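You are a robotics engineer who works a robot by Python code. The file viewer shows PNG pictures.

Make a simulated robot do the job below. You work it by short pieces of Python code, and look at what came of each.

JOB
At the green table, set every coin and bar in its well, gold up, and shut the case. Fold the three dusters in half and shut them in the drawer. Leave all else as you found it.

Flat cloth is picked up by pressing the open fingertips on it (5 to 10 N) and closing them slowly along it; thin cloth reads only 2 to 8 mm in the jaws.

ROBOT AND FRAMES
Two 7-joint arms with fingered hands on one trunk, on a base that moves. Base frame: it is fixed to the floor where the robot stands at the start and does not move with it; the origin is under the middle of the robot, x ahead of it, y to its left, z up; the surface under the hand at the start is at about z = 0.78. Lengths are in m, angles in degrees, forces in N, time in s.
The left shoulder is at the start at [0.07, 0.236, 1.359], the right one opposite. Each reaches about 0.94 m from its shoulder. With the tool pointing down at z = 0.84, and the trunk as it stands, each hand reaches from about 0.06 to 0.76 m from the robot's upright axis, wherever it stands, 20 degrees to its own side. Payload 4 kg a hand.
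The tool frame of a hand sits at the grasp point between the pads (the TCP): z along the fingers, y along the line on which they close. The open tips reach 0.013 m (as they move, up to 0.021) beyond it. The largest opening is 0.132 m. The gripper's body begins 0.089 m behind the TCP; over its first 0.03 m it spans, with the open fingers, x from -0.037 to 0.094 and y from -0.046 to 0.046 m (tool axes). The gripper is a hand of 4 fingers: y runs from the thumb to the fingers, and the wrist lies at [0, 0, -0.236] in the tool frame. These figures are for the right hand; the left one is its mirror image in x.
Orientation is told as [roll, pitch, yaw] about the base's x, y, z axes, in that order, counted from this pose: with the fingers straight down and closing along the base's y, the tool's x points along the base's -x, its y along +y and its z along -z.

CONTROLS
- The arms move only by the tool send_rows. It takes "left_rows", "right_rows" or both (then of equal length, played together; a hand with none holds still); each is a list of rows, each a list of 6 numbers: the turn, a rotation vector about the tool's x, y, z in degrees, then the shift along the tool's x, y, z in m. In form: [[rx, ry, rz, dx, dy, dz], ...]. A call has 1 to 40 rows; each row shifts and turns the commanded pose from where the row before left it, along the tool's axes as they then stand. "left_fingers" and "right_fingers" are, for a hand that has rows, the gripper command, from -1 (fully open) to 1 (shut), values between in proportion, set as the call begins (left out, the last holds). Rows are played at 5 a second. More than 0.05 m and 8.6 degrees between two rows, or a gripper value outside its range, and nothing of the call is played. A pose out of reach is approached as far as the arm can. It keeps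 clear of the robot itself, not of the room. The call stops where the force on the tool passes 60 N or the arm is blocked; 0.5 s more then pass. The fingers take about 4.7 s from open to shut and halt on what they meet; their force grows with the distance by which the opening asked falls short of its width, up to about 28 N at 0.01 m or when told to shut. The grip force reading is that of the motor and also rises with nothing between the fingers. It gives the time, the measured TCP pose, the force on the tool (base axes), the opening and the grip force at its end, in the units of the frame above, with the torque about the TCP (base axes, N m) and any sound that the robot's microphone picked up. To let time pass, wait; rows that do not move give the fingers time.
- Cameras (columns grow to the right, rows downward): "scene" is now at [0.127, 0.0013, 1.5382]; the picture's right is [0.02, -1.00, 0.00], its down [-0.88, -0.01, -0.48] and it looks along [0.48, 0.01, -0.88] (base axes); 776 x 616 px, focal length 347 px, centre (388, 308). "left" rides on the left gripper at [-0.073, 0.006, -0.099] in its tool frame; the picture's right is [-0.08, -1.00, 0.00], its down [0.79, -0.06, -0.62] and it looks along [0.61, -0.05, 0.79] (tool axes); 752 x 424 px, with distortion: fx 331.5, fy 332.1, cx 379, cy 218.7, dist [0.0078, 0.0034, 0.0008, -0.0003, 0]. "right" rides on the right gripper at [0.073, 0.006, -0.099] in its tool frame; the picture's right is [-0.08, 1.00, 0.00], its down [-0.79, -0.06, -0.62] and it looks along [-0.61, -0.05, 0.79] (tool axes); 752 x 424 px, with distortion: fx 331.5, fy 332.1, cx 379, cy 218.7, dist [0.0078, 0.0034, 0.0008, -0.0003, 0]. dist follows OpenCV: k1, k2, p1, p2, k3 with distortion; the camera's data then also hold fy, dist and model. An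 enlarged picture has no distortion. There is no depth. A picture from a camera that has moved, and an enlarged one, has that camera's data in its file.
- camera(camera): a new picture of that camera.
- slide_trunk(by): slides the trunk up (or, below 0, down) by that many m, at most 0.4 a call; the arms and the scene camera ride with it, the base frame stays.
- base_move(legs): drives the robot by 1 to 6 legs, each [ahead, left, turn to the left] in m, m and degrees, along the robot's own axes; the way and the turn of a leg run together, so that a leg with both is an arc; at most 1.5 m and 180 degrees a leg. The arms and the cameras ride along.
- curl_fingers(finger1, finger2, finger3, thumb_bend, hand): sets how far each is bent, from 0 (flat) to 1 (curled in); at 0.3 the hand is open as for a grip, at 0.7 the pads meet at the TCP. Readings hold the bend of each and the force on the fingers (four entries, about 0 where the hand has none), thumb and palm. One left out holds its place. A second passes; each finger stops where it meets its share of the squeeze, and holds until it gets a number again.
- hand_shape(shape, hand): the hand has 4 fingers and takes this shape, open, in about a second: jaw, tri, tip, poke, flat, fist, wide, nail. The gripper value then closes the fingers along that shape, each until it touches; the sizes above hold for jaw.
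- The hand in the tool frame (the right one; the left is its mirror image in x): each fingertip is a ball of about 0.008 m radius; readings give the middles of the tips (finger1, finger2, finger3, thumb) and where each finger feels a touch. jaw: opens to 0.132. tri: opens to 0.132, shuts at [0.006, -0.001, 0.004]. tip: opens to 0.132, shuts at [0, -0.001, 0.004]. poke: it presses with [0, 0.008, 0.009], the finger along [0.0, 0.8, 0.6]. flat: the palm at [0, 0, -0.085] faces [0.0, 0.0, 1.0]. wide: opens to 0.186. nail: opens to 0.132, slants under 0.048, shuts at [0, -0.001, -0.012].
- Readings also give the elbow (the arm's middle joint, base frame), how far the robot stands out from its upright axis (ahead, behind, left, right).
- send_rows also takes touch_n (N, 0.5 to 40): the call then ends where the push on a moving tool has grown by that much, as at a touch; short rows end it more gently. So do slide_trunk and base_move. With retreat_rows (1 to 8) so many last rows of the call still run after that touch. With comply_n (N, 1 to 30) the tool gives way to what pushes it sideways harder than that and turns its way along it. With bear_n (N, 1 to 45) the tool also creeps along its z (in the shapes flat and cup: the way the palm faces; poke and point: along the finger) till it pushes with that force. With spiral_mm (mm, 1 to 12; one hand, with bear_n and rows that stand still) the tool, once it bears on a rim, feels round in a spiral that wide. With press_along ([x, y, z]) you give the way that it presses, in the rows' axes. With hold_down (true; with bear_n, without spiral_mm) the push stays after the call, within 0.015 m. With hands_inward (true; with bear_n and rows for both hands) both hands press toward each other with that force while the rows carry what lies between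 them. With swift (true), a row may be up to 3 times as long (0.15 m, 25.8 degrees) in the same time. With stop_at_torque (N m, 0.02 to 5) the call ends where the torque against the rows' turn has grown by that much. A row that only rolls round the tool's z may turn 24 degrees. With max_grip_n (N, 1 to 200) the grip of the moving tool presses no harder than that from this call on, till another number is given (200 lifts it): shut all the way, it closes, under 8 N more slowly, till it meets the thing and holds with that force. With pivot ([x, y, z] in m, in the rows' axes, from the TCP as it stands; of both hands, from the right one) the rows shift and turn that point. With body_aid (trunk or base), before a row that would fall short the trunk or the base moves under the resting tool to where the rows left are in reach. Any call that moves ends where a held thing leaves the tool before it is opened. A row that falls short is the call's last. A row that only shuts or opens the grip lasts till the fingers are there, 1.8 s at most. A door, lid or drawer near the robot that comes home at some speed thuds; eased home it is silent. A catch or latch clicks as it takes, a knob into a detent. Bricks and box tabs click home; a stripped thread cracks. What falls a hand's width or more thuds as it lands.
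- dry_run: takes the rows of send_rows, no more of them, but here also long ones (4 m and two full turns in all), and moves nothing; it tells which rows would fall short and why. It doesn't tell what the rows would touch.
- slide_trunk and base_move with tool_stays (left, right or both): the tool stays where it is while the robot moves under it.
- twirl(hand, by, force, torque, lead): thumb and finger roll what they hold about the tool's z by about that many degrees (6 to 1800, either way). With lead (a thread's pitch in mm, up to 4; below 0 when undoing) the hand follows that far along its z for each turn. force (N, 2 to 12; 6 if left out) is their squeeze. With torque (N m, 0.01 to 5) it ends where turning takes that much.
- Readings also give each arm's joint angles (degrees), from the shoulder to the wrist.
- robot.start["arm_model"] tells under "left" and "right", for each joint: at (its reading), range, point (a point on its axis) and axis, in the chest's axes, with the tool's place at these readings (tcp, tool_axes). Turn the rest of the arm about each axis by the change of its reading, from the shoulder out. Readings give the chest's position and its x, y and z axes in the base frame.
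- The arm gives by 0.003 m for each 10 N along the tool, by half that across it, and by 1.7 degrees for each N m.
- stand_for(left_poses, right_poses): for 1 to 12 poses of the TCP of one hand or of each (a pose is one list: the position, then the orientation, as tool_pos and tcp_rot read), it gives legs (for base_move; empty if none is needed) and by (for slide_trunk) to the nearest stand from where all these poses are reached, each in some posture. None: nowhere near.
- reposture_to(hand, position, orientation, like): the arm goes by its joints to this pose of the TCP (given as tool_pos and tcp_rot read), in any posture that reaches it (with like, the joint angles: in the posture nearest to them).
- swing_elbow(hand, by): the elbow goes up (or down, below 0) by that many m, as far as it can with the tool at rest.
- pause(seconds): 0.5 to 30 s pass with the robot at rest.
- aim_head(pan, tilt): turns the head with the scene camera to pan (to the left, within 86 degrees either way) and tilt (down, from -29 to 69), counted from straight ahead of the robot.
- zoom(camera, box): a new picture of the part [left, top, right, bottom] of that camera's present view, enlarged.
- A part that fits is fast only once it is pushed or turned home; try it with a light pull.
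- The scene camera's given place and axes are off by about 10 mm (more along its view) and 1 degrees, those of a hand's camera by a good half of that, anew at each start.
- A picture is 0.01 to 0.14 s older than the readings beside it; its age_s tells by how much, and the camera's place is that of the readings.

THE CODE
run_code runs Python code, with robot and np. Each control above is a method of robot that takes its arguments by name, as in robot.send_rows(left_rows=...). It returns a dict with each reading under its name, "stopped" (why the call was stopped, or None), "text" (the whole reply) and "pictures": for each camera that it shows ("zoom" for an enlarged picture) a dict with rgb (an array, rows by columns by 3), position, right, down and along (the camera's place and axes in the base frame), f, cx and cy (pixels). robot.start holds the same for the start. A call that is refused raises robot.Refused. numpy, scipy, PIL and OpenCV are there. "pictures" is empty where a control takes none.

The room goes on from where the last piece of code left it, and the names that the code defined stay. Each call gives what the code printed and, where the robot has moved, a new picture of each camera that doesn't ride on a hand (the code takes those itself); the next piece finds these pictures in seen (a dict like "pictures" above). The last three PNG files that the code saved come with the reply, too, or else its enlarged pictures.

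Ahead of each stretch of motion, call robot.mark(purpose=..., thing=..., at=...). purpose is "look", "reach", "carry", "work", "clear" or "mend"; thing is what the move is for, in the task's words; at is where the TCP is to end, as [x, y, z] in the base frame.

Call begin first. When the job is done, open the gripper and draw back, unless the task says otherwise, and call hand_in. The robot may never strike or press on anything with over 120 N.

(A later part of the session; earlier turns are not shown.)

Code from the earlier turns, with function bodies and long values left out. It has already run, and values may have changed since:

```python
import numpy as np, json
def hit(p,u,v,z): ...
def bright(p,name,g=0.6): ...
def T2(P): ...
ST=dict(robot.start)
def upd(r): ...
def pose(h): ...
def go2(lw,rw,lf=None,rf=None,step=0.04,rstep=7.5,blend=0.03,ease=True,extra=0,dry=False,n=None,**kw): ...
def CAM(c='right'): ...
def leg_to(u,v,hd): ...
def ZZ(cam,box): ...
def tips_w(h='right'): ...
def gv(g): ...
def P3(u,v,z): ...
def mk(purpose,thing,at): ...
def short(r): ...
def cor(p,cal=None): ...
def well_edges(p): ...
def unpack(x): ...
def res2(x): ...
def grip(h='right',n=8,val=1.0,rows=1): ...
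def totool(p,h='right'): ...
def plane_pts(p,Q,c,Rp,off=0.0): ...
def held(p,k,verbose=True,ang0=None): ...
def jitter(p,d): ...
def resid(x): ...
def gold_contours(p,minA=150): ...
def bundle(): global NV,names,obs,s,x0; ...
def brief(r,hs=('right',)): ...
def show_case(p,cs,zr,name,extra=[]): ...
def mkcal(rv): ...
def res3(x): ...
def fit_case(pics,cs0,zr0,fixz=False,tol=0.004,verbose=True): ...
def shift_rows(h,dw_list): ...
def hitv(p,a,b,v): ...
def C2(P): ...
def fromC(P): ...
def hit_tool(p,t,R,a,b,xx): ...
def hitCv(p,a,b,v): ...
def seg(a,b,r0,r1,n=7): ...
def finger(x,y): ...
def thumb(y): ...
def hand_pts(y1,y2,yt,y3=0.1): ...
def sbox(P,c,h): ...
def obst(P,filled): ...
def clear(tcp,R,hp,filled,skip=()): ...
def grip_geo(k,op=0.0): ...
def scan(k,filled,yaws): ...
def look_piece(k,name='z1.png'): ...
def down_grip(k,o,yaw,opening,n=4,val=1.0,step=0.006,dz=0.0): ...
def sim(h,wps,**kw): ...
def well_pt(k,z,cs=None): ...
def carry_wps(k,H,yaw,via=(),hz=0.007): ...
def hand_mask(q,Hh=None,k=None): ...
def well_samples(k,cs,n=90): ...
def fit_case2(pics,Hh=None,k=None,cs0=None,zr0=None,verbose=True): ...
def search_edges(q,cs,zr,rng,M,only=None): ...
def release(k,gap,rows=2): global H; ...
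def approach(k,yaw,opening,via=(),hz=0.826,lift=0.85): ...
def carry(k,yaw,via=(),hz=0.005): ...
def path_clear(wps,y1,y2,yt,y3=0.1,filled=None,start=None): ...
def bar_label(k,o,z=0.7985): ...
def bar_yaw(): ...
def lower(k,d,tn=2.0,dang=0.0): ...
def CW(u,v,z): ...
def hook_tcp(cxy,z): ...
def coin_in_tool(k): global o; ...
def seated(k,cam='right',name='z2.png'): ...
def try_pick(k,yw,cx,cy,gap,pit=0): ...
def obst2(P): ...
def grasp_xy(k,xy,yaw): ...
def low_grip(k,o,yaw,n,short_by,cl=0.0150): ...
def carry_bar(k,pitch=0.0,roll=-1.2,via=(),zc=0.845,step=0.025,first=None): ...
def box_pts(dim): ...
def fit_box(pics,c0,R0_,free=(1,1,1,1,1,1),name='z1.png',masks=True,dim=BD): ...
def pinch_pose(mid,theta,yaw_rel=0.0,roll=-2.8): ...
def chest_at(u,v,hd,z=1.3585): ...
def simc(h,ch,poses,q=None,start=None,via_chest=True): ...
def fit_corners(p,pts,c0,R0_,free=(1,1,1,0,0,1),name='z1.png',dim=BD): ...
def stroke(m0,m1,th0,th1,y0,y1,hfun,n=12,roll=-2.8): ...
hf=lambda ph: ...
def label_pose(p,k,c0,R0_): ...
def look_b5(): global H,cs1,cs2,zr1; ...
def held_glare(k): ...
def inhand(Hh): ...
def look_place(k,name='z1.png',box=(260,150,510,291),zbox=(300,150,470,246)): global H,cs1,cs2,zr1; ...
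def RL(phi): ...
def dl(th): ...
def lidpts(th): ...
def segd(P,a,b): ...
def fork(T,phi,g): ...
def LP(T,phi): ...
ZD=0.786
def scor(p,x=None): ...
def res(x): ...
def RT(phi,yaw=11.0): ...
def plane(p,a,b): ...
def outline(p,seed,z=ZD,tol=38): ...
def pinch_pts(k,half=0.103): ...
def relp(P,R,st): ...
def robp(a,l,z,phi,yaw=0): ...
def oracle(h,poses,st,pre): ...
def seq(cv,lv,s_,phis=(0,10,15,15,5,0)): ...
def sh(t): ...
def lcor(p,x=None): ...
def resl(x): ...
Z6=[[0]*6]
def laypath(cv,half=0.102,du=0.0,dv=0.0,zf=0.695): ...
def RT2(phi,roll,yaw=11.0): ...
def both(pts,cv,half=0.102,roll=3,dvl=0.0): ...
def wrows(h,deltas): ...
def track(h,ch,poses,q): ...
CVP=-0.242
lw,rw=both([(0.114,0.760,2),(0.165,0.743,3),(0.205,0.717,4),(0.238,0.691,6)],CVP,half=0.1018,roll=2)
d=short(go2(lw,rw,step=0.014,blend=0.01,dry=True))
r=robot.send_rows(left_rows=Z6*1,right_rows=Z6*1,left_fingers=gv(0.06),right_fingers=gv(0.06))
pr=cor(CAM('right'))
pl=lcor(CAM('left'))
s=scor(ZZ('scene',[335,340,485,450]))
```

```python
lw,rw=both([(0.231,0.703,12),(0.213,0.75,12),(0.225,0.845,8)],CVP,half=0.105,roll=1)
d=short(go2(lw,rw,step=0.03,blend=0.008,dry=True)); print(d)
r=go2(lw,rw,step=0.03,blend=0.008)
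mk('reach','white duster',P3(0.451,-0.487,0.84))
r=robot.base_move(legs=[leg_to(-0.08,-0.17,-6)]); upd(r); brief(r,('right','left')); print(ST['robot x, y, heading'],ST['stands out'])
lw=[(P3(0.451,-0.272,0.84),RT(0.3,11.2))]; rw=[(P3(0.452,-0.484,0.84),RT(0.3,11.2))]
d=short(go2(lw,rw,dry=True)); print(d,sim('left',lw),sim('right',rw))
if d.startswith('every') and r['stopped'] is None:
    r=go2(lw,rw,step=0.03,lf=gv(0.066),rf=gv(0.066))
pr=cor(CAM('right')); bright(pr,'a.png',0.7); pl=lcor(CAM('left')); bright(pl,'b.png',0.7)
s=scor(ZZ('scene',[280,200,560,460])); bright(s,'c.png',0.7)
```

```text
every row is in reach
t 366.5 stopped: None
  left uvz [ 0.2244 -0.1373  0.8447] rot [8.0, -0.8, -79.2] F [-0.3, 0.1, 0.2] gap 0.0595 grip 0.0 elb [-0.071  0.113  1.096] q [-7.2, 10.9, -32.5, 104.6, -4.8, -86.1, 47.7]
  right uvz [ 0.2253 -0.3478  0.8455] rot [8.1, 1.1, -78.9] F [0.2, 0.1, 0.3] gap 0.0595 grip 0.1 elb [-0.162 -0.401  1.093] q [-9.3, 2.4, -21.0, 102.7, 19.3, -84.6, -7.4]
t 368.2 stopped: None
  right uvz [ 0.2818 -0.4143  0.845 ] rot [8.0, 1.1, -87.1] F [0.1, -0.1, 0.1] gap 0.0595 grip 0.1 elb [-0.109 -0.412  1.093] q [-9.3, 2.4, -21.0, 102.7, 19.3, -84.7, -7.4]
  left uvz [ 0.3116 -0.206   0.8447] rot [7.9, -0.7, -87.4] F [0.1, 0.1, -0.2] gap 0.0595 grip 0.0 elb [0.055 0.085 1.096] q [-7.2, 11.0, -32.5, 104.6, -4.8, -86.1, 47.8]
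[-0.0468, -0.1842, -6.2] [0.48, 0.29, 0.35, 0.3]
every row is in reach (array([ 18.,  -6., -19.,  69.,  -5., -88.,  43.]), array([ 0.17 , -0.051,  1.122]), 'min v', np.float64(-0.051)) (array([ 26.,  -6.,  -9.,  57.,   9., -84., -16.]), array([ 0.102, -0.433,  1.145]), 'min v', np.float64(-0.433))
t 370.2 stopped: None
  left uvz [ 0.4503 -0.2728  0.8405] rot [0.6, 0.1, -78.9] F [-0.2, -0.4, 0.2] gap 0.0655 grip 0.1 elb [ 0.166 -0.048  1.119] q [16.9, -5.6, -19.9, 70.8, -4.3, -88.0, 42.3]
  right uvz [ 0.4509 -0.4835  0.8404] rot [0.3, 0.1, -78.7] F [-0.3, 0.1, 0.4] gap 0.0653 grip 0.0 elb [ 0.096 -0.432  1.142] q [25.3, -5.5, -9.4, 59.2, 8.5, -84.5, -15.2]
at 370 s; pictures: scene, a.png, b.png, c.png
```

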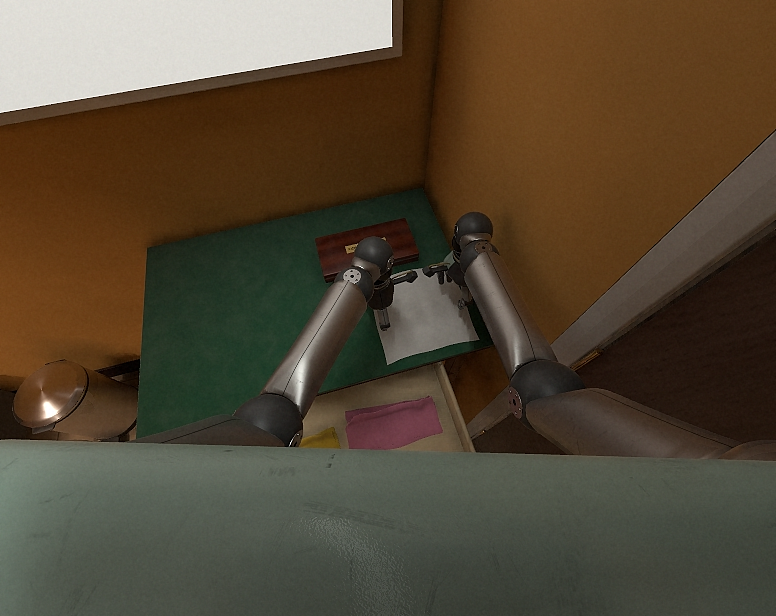

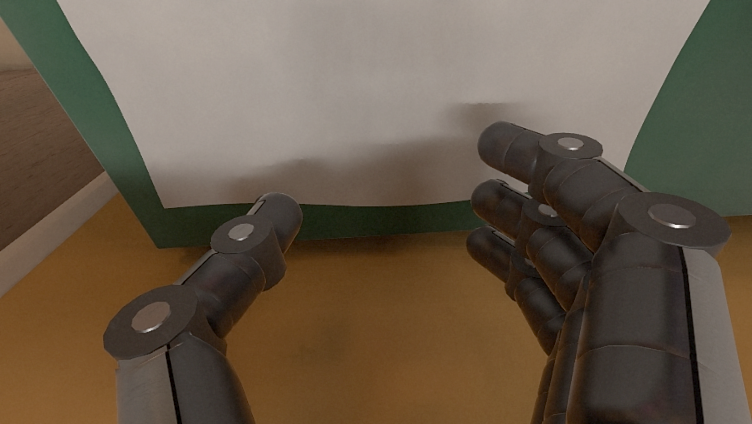

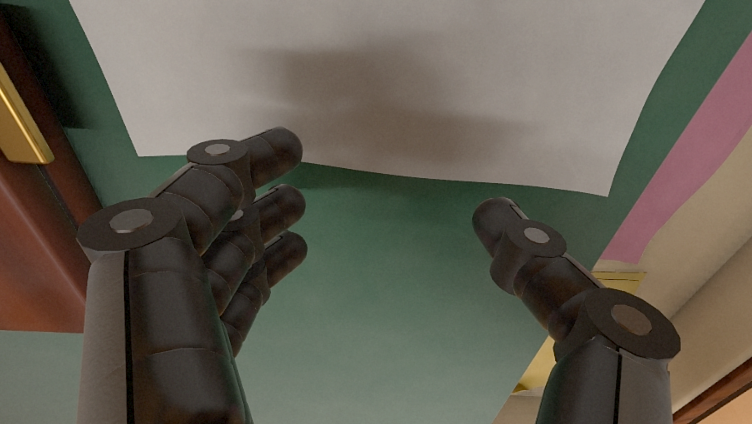

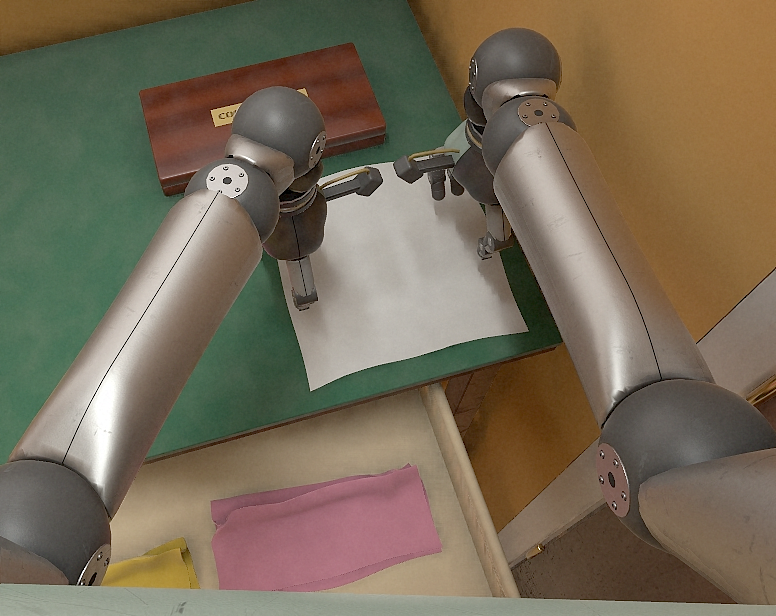

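```python
Rc=[T2(hit(pr,a,b,ZD)) for a,b in [(164,208),(625,170),(390,206)]]; Lc=[T2(hit(pl,a,b,ZD)) for a,b in [(137,156),(608,196),(390,175)]]
print(np.round(Rc,4),np.round(Lc,4),'table edge',np.round(T2(hit(pr,390,236,0.784)),4))
uR=(Rc[0][0]+Rc[1][0])/2+0.002; uL=(Lc[0][0]+Lc[1][0])/2+0.002
vR=max(Rc[2][1]+0.025,-0.492); vL=vR+0.2085; print('from the edges',vR-Rc[2][1],Lc[2][1]-vL)
yw=11+np.degrees(np.arctan2(-(uL-uR),vL-vR)); print(uL,vL,uR,vR,yw)
Lp=P3(uL,vL,0.803); Rp=P3(uR,vR,0.803)
mk('reach','white duster',Rp-[0,0,0.005])
r=go2([(Lp,RT(0.3,yw))],[(Rp,RT(0.3,yw))],step=0.016)
r=robot.send_rows(left_rows=Z6*3,right_rows=Z6*3,bear_n=7); upd(r); brief(r,('left','right')); print(ST['left_torque'],ST['right_torque'])
```

```text
[[ 0.3233 -0.5103  0.786 ]
 [ 0.5764 -0.5032  0.786 ]
 [ 0.4522 -0.5179  0.786 ]] [[ 0.5784 -0.2609  0.786 ]
 [ 0.3274 -0.2584  0.786 ]
 [ 0.4483 -0.2612  0.786 ]] table edge [ 0.451  -0.5424  0.784 ]
from the edges 0.02591293688396512 0.022344735179234188
0.4549165204144904 -0.2835 0.4518645607569686 -0.492 10.161381677294127
t 372.1 stopped: None
  left uvz [ 0.4545 -0.283   0.8031] rot [0.1, -0.1, -79.7] F [-0.2, -0.2, -0.2] gap 0.0655 grip 0.1 elb [ 0.181 -0.061  1.128] q [20.2, -6.9, -20.1, 59.8, -4.0, -80.8, 41.7]
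  right uvz [ 0.4532 -0.4911  0.8027] rot [0.1, 0.1, -79.7] F [0.1, 0.1, 0.2] gap 0.0653 grip 0.1 elb [ 0.112 -0.435  1.152] q [28.5, -6.0, -7.2, 48.2, 7.5, -76.8, -14.7]
t 373.2 stopped: None
  left uvz [ 0.4551 -0.2831  0.797 ] rot [0.3, -0.2, -79.8] F [-0.7, 0.0, 6.1] gap 0.0655 grip 0.1 elb [ 0.183 -0.062  1.13 ] q [20.7, -7.1, -20.2, 57.8, -3.9, -79.1, 41.6]
  right uvz [ 0.4547 -0.4914  0.7982] rot [0.5, 0.0, -79.8] F [-1.7, 0.0, 7.7] gap 0.065 grip 0.1 elb [ 0.116 -0.436  1.155] q [29.2, -6.1, -6.9, 46.1, 7.3, -75.1, -14.5]
[-0.03, -0.03, -0.03] [-0.03, -0.17, -0.02]
at 373 s; pictures: scene
```

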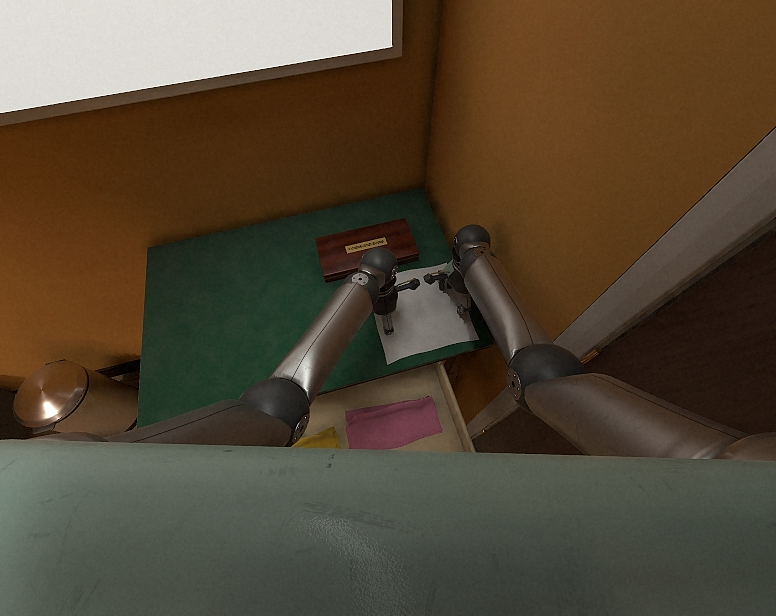

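```python
mk('work','white duster',pose('right')[0])
r=robot.send_rows(left_rows=Z6*10,right_rows=Z6*10,left_fingers=1.0,right_fingers=1.0,bear_n=7,max_grip_n=17); upd(r); brief(r,('left','right'))
print(ST['left_fingertips'],ST['right_fingertips'])
pr=cor(CAM('right')); bright(pr,'a.png',0.6); pl=lcor(CAM('left')); bright(pl,'b.png',0.6)
s=scor(ZZ('scene',[350,240,510,380])); bright(s,'c.png',0.7)
```

```text
t 379.4 stopped: None
  left uvz [ 0.455  -0.2841  0.7959] rot [0.2, -0.3, -79.7] F [-1.1, -1.4, 7.0] gap 0.0053 grip 16.7 elb [ 0.183 -0.063  1.13 ] q [20.9, -7.2, -20.1, 57.5, -3.8, -79.0, 41.5]
  right uvz [ 0.4551 -0.4908  0.799 ] rot [0.4, 0.1, -79.7] F [0.5, 1.7, 7.2] gap 0.002 grip 17.1 elb [ 0.116 -0.436  1.155] q [29.3, -6.1, -6.9, 46.0, 7.2, -75.2, -14.4]
[[-0.0231, -0.0053, 0.0026], [0.0004, 0.0032, 0.0037], [0.0225, -0.0063, 0.0024], [0.0002, -0.0167, 0.001]] [[0.0227, -0.0048, 0.0031], [-0.0006, 0.0011, 0.0045], [-0.0221, -0.0052, 0.0007], [0.0007, -0.0162, 0.0034]]
at 379 s; pictures: scene, a.png, b.png, c.png
```

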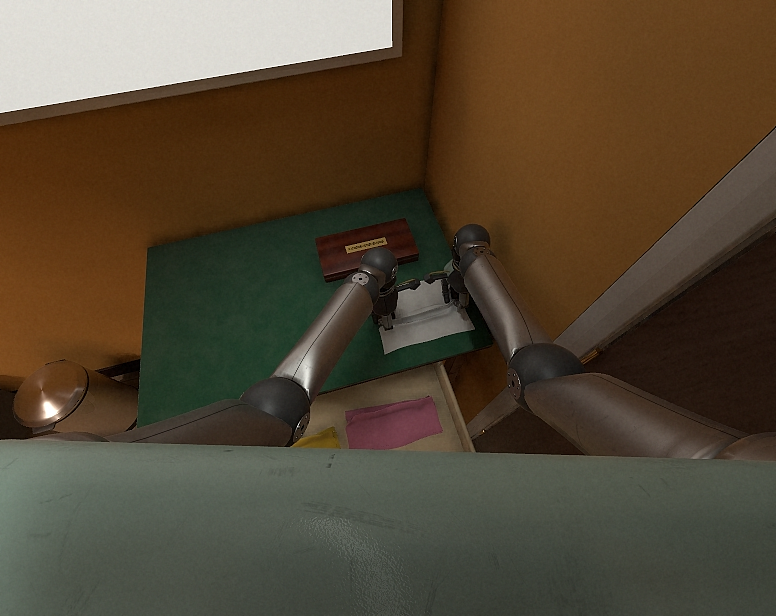

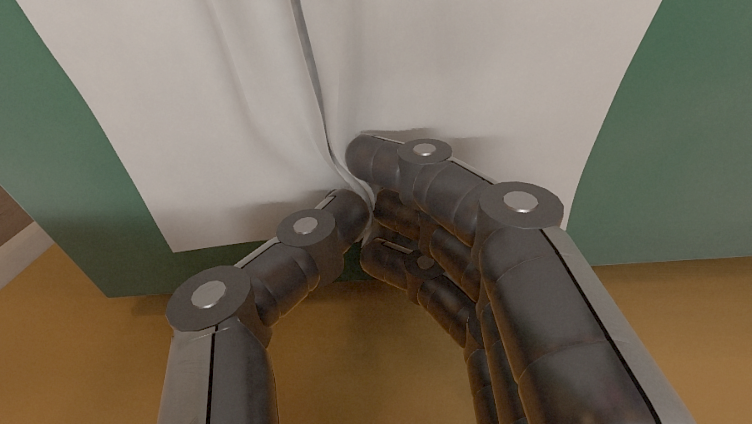

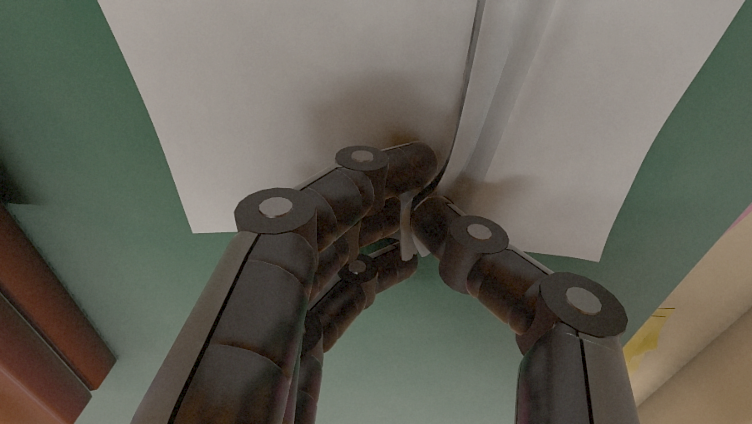

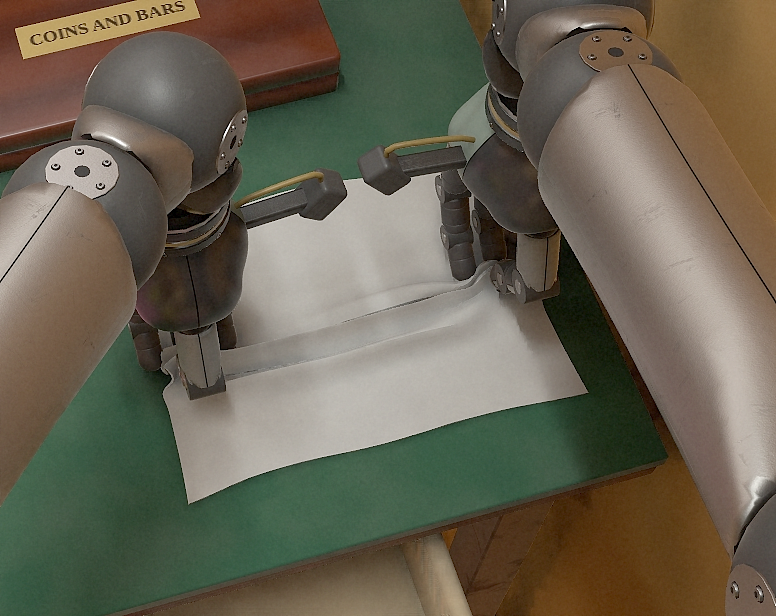

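```python
z=cor(ZZ('right',[280,110,440,290])); bright(z,'a.png',0.5)
zl=lcor(ZZ('left',[350,120,510,290])); bright(zl,'b.png',0.45)
s2=scor(ZZ('scene',[430,285,480,325])); bright(s2,'c.png',0.7)
Rc2=[T2(hit(pr,a,b,ZD)) for a,b in [(173,252),(565,228)]]; Lc2=[T2(hit(pl,a,b,ZD)) for a,b in [(192,233),(600,262)]]
tR=np.array([T2(t) for t in tips_w('right')]); tL=np.array([T2(t) for t in tips_w('left')]); pR=(tR[1]+tR[3])/2; pL=(tL[1]+tL[3])/2
print(np.round(Rc2,4),np.round(Lc2,4)); print('near/far R',pR[0]-Rc2[0][0],Rc2[1][0]-pR[0],'L',pL[0]-Lc2[1][0],Lc2[0][0]-pL[0])
```

```text
[[ 0.3547 -0.512   0.786 ]
 [ 0.5321 -0.5132  0.786 ]] [[ 0.5384 -0.2641  0.786 ]
 [ 0.3557 -0.2596  0.786 ]]
near/far R 0.09285536337528155 0.08451709122555329 L 0.09257352956274606 0.09004658996745868
at 379 s; pictures: a.png, b.png, c.png
```

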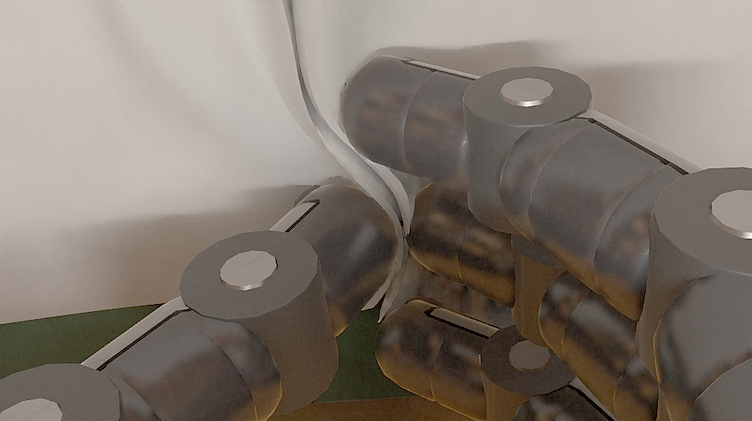

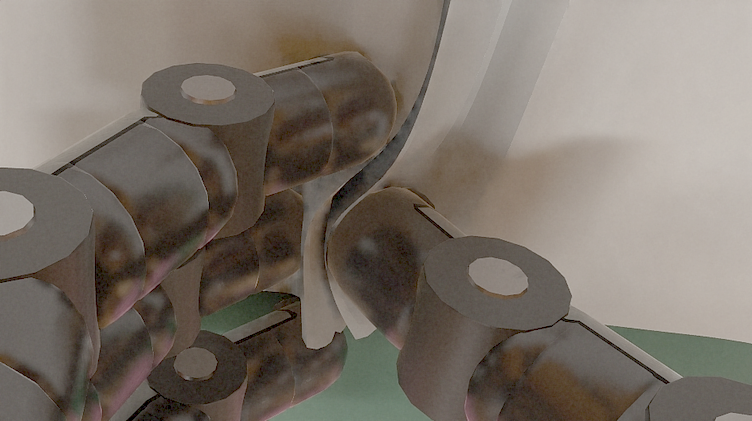

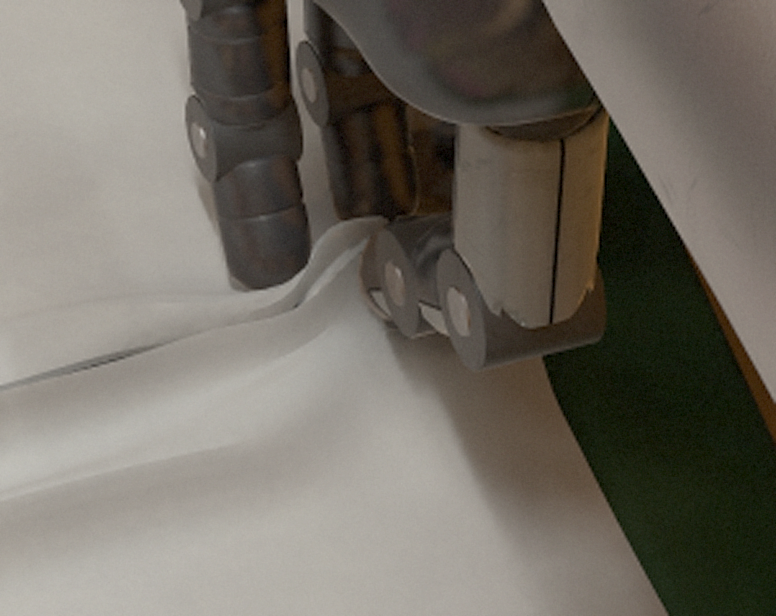

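```python
r=robot.send_rows(right_rows=Z6,right_fingers=1.0,max_grip_n=200); upd(r); brief(r,('right',))
PL_,RL_=pose('left'); PR_,RR_=pose('right'); cl=T2(PL_); cr=T2(PR_); cv=(cl[1]+cr[1])/2
lw=[(P3(cl[0],cl[1]-0.001,0.83),RL_),(P3(0.44,cv+0.012+0.102,0.915),RT2(2,-2))]
rw=[(P3(cr[0],cr[1]+0.0015,0.83),RR_),(P3(0.44,cv+0.012-0.102,0.915),RT2(2,2))]
print(short(go2(lw,rw,dry=True)))
mk('work','white duster',rw[-1][0])
r=go2(lw,rw,step=0.012); print(ST['left_fingertips'],ST['right_fingertips'])
pr=cor(CAM('right')); bright(pr,'a.png',0.7); pl=lcor(CAM('left')); bright(pl,'b.png',0.7)
s=scor(ZZ('scene',[350,220,510,380])); bright(s,'c.png',0.7)
```

```text
t 379.9 stopped: None
  right uvz [ 0.4548 -0.4907  0.7989] rot [0.3, 0.1, -79.8] F [0.0, 1.7, 7.6] gap 0.0015 grip 28.4 elb [ 0.116 -0.436  1.155] q [29.3, -6.1, -6.9, 46.0, 7.2, -75.3, -14.4]
every row is in reach
t 382.6 stopped: None
  left uvz [ 0.4397 -0.2726  0.9114] rot [1.8, -1.9, -79.1] F [0.3, -2.2, -0.1] gap 0.0035 grip 17.3 elb [ 0.147 -0.043  1.112] q [13.5, -5.8, -19.3, 86.2, -3.8, -98.2, 41.0]
  right uvz [ 0.4383 -0.4776  0.9112] rot [1.9, 1.9, -79.0] F [-0.6, 2.5, 0.0] gap 0.0 grip 28.1 elb [ 0.072 -0.43   1.129] q [20.9, -4.8, -9.3, 76.9, 8.6, -96.6, -15.4]
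[[-0.0227, -0.0071, 0.0017], [-0.0001, 0.003, 0.005], [0.0236, -0.0091, 0.0007], [0.0006, -0.0155, 0.0008]] [[0.0235, -0.0093, 0.0014], [-0.0005, 0.0078, 0.0083], [-0.0235, -0.0121, -0.0018], [-0.0003, -0.0026, -0.0018]]
at 383 s; pictures: scene, a.png, b.png, c.png
```

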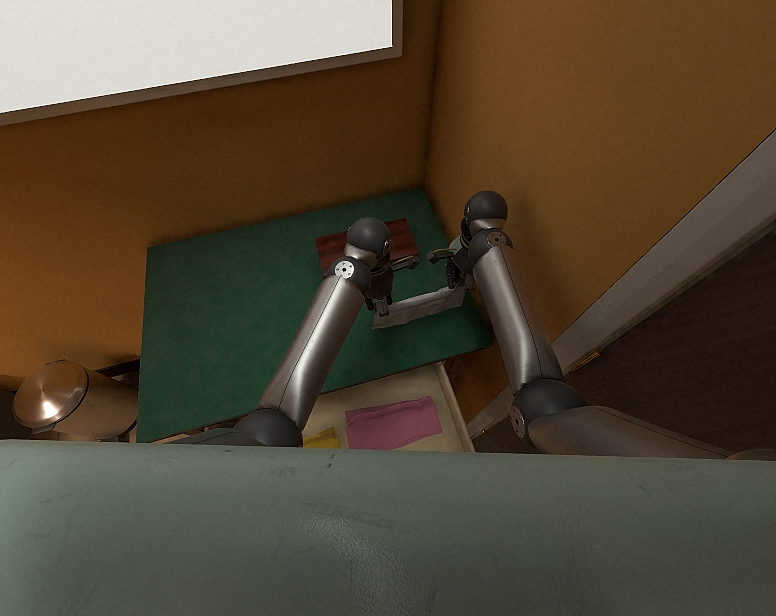

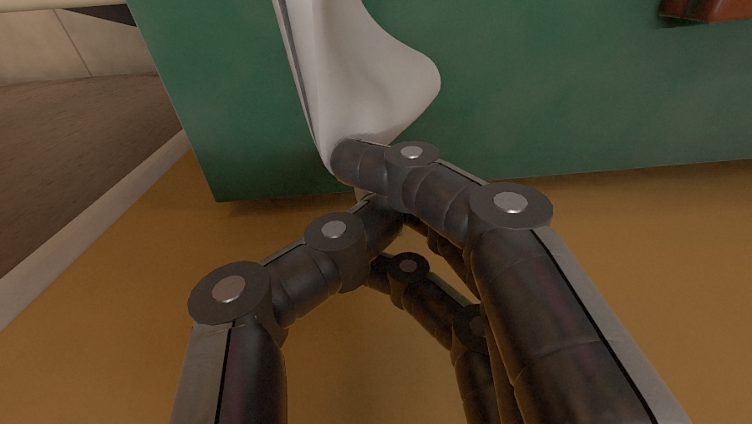

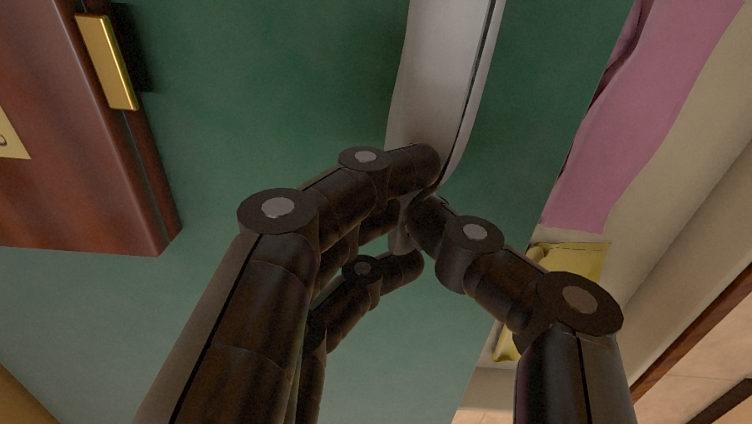

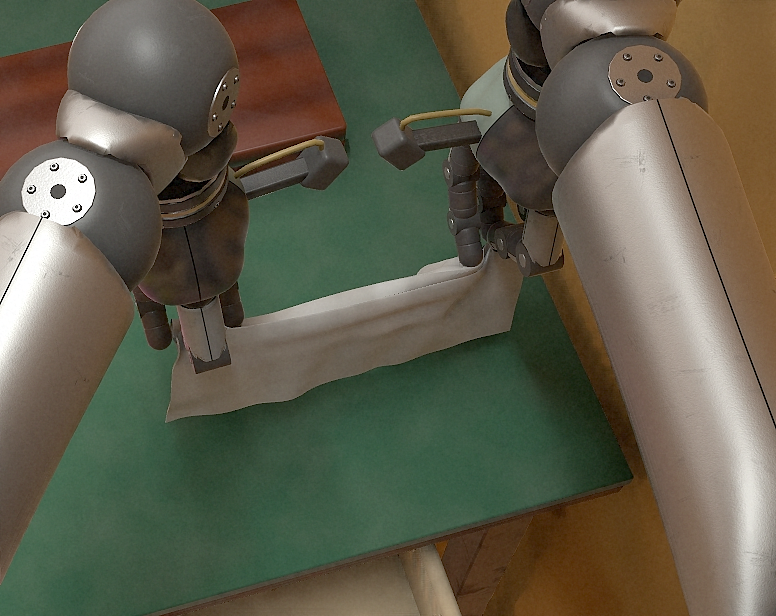

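```python
mk('carry','white duster',P3(0.21,-0.33,0.70))
r=robot.base_move(legs=[leg_to(-0.17,-0.16,2)]); upd(r); brief(r,('left','right'))
lw,rw=both([(0.27,0.905,5),(0.18,0.875,6),(0.11,0.825,4),(0.095,0.782,2)],-0.249,half=0.1018,roll=2)
d=short(go2(lw,rw,step=0.025,dry=True)); print(d)
if d.startswith('every') and r['stopped'] is None:
    r=go2(lw,rw,step=0.025)
pr=cor(CAM('right')); bright(pr,'a.png',0.7); pl=lcor(CAM('left')); bright(pl,'b.png',0.7)
s=scor(ZZ('scene',[310,330,510,470])); bright(s,'c.png',0.7)
```

```text
t 385.1 stopped: None
  left uvz [ 0.3603 -0.1849  0.9115] rot [1.8, -1.9, -70.8] F [0.3, -1.3, 0.0] gap 0.0035 grip 16.8 elb [ 0.039 -0.     1.113] q [13.6, -5.9, -19.3, 86.0, -3.8, -98.1, 41.0]
  right uvz [ 0.3883 -0.3875  0.9118] rot [1.9, 1.9, -70.6] F [-0.8, 2.3, -0.1] gap 0.0 grip 27.7 elb [ 0.021 -0.393  1.129] q [21.0, -4.8, -9.3, 76.7, 8.6, -96.6, -15.4]
every row is in reach
t 389.7 stopped: None
  left uvz [ 0.0957 -0.147   0.7819] rot [2.2, -2.0, -78.9] F [-0.4, -0.5, 0.0] gap 0.0035 grip 17.3 elb [-0.116  0.146  1.106] q [-15.1, 16.0, -43.5, 102.7, -0.5, -78.0, 55.3]
  right uvz [ 0.0957 -0.3506  0.7816] rot [1.9, 2.0, -79.0] F [-0.4, 0.7, 0.0] gap 0.0 grip 27.8 elb [-0.257 -0.392  1.114] q [-25.5, 2.7, -16.5, 104.9, 13.1, -77.2, -5.6]
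at 390 s; pictures: scene, a.png, b.png, c.png
```

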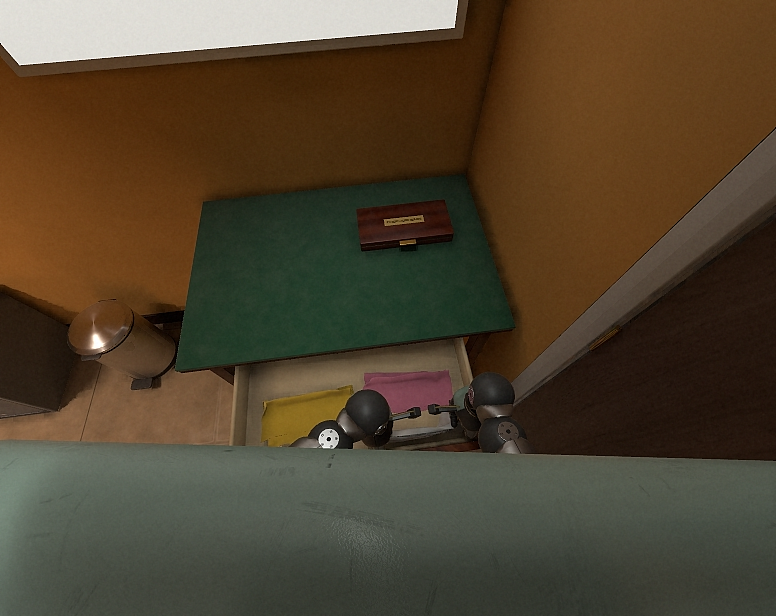

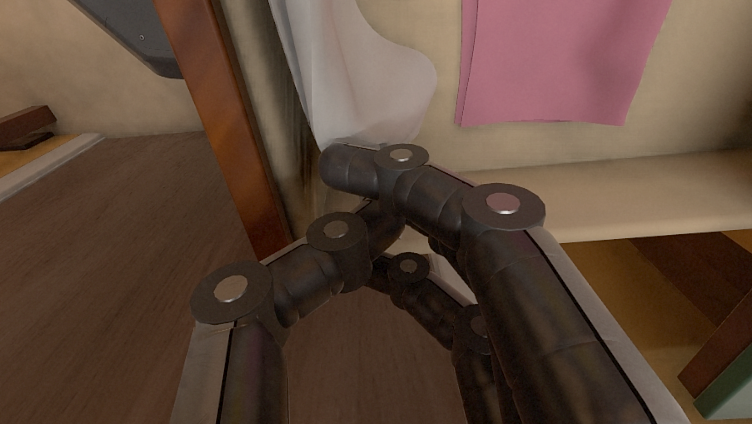

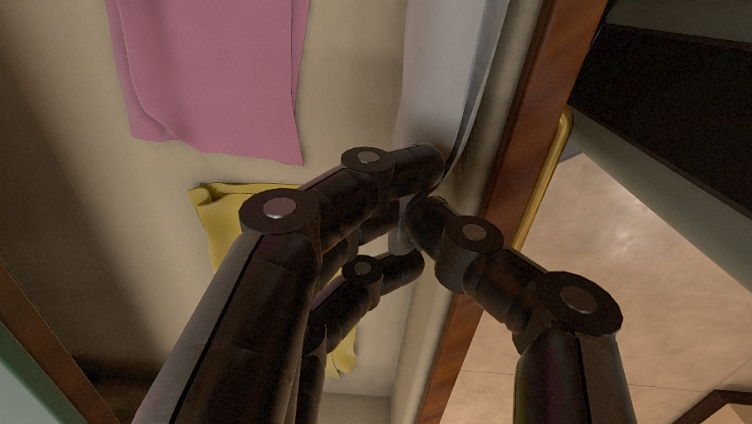

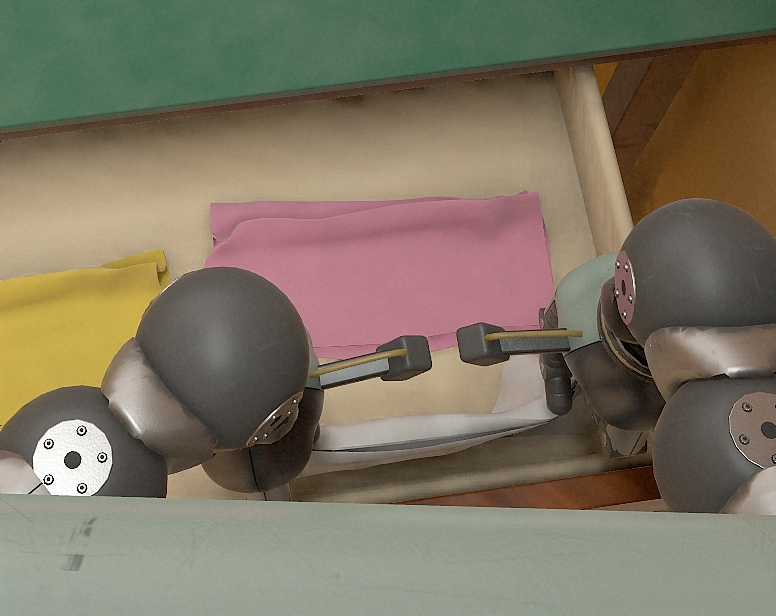

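```python
pts=[(0.098,0.766,2,-0.249),(0.145,0.75,3,-0.236),(0.182,0.724,4,-0.229),(0.213,0.70,5,-0.226)]
lw=[(P3(u,cv+0.1018,z),RT2(ph,-2)) for u,z,ph,cv in pts]; rw=[(P3(u,cv-0.1018,z),RT2(ph,2)) for u,z,ph,cv in pts]
d=short(go2(lw,rw,step=0.013,blend=0.008,dry=True)); print(d)
if d.startswith('every'): r=go2(lw,rw,step=0.013,blend=0.008)
pr=cor(CAM('right')); bright(pr,'a.png',0.6); pl=lcor(CAM('left')); bright(pl,'b.png',0.6)
s=scor(ZZ('scene',[335,350,485,460])); bright(s,'c.png',0.8)
```

```text
every row is in reach
t 393.0 stopped: None
  left uvz [ 0.2126 -0.1251  0.7002] rot [4.6, -2.0, -78.9] F [0.0, -0.4, 0.0] gap 0.0035 grip 17.3 elb [-0.05   0.097  1.094] q [-3.3, 8.9, -32.4, 76.7, -9.2, -64.0, 50.8]
  right uvz [ 0.2123 -0.3281  0.6996] rot [4.8, 1.8, -79.0] F [-0.7, 0.5, 0.2] gap 0.0 grip 28.1 elb [-0.13  -0.368  1.094] q [-5.1, -4.7, -14.7, 72.9, 10.0, -63.7, -4.0]
at 393 s; pictures: scene, a.png, b.png, c.png
```

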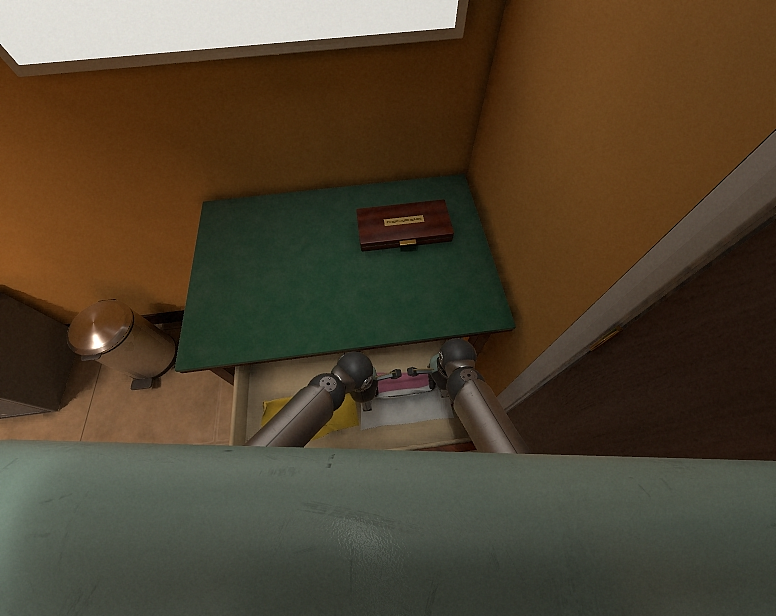

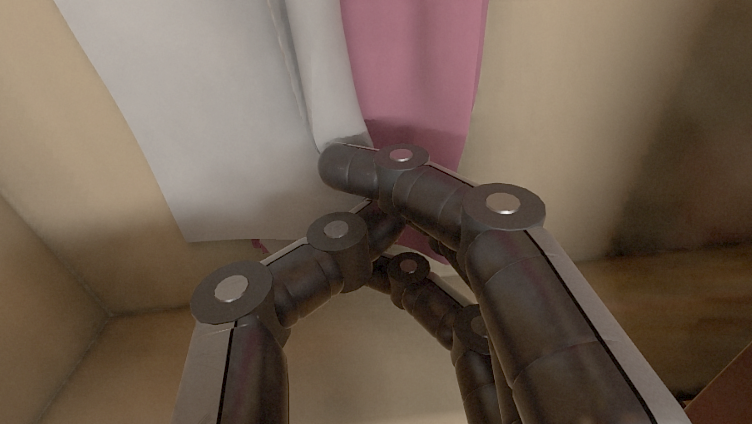

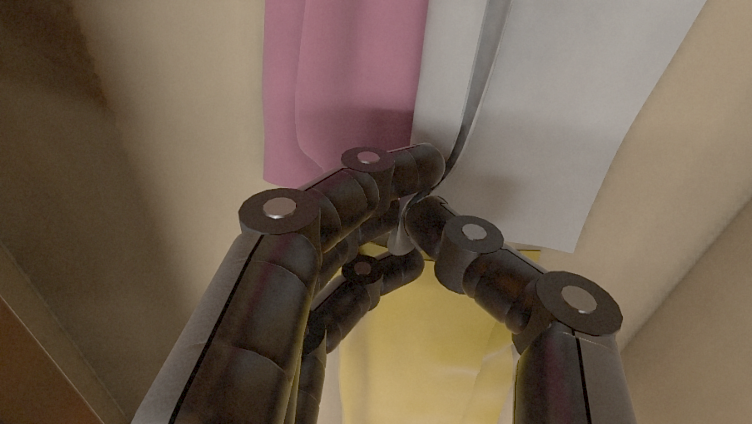

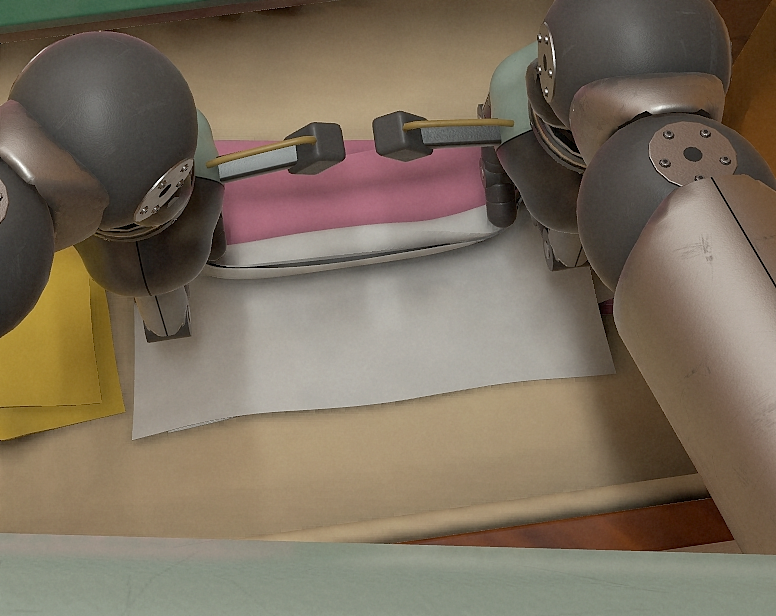

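```python
s2=scor(ZZ('scene',[425,390,470,426])); bright(s2,'c.png',0.8)
z=cor(ZZ('right',[130,130,370,290])); bright(z,'a.png',0.6)
s3=scor(ZZ('scene',[355,395,425,440])); bright(s3,'b.png',0.9)
```

```text
at 393 s; pictures: c.png, a.png, b.png
```

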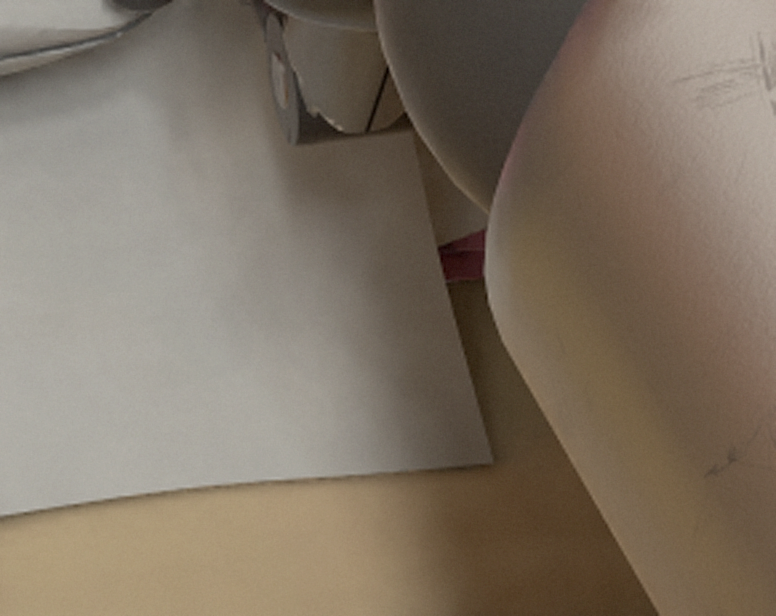

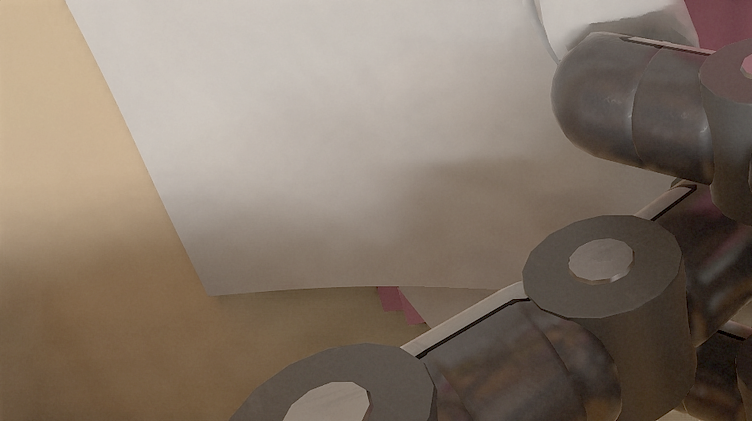

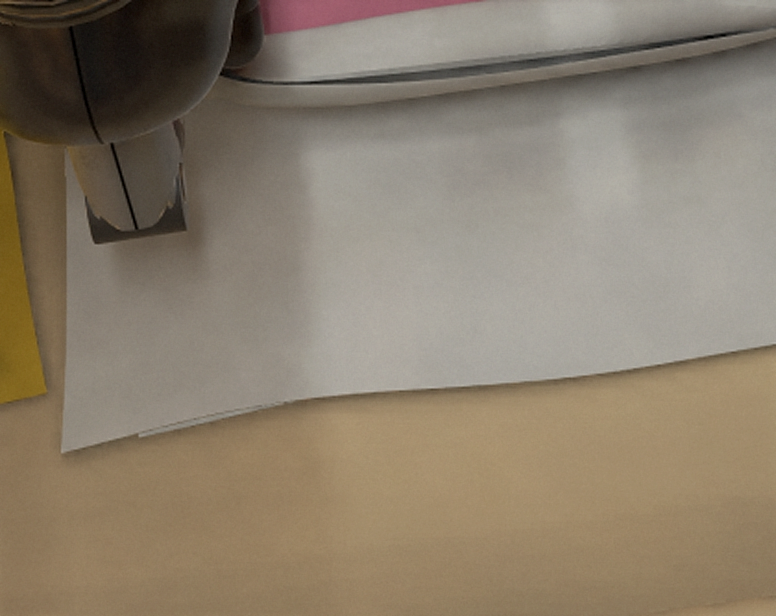

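```python
print('top corners',[np.round(T2(hit(s,a,b,0.671)),4).tolist() for a,b in [(132,440),(614,374),(375,405)]],'low L',np.round(T2(hit(s3,138,436,0.67)),4))
print('low R edge',[np.round(T2(hit(s2,a,b,0.675)),4).tolist() for a,b in [(440,246),(485,230)]],'pink',np.round(T2(hit(s2,450,283,0.67)),4))
print('hand cam',[np.round(T2(hit(z,a,b,0.675)),4).tolist() for a,b in [(400,287),(430,326)]],np.round(T2(hit(z,211,296,0.671)),4))
print(np.round([T2(t) for t in tips_w('right')],4)); print(np.round([T2(t) for t in tips_w('left')],4))
z2=cor(ZZ('right',[300,120,480,300])); bright(z2,'a.png',0.45)
s4=scor(ZZ('scene',[405,375,455,410])); bright(s4,'b.png',0.8)
```

```text
top corners [[0.1145, -0.1019, 0.671], [0.1142, -0.3507, 0.671], [0.1152, -0.2267, 0.671]] low L [ 0.1159 -0.1203  0.67  ]
low R edge [[0.1495, -0.3499, 0.675], [0.1512, -0.358, 0.675]] pink [ 0.1443 -0.3512  0.67  ]
hand cam [[0.1524, -0.3509, 0.675], [0.1551, -0.3609, 0.675]] [ 0.1166 -0.3514  0.671 ]
[[ 0.1994 -0.3056  0.7011]
 [ 0.2208 -0.3284  0.692 ]
 [ 0.2001 -0.3516  0.6996]
 [ 0.2097 -0.3287  0.702 ]]
[[ 0.2051 -0.1475  0.7   ]
 [ 0.216  -0.1253  0.6955]
 [ 0.2036 -0.1016  0.6979]
 [ 0.1973 -0.1246  0.6981]]
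at 393 s; pictures: a.png, b.png
```

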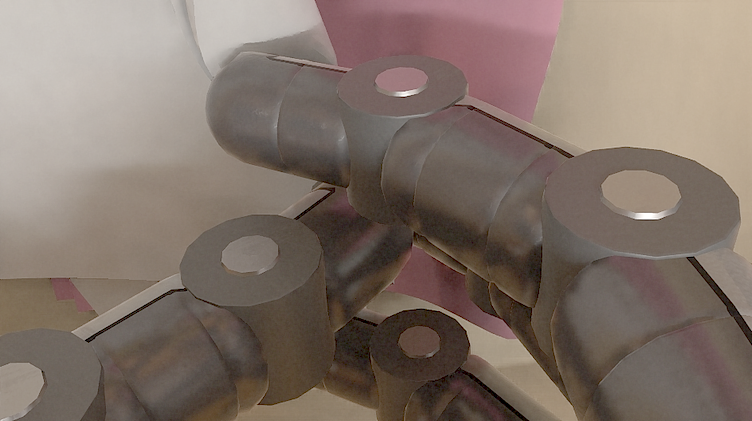

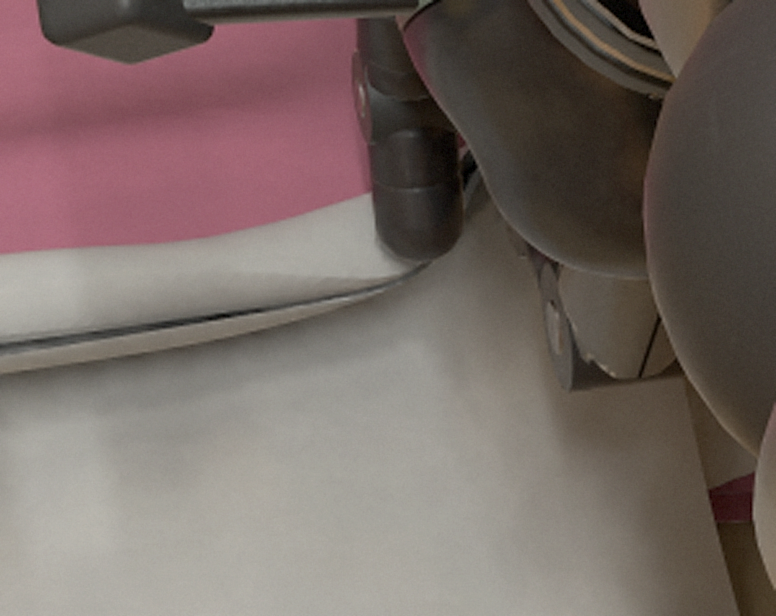

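```python
lw=[(P3(0.2126,-0.1255,0.70),RT2(5,-2,17.5))]; rw=[(P3(0.237,-0.3272,0.699),RT2(6,2,17.5))]
mk('carry','white duster',rw[0][0])
r=go2(lw,rw,n=5)
pr=cor(CAM('right')); bright(pr,'a.png',0.6); pl=lcor(CAM('left')); bright(pl,'b.png',0.6)
s=scor(ZZ('scene',[335,350,485,460])); bright(s,'c.png',0.8)
```

```text
t 394.5 stopped: None
  left uvz [ 0.2128 -0.1255  0.6992] rot [5.3, -2.3, -72.7] F [-0.3, -0.4, 0.0] gap 0.0035 grip 16.8 elb [-0.055  0.094  1.093] q [-4.0, 8.3, -32.7, 76.9, -5.1, -63.6, 53.5]
  right uvz [ 0.2374 -0.3274  0.6985] rot [6.1, 2.4, -72.5] F [-0.5, 0.6, 0.1] gap 0.0 grip 28.3 elb [-0.109 -0.372  1.094] q [-1.6, -4.7, -13.4, 69.1, 5.1, -62.4, -6.8]
at 395 s; pictures: scene, a.png, b.png, c.png
```

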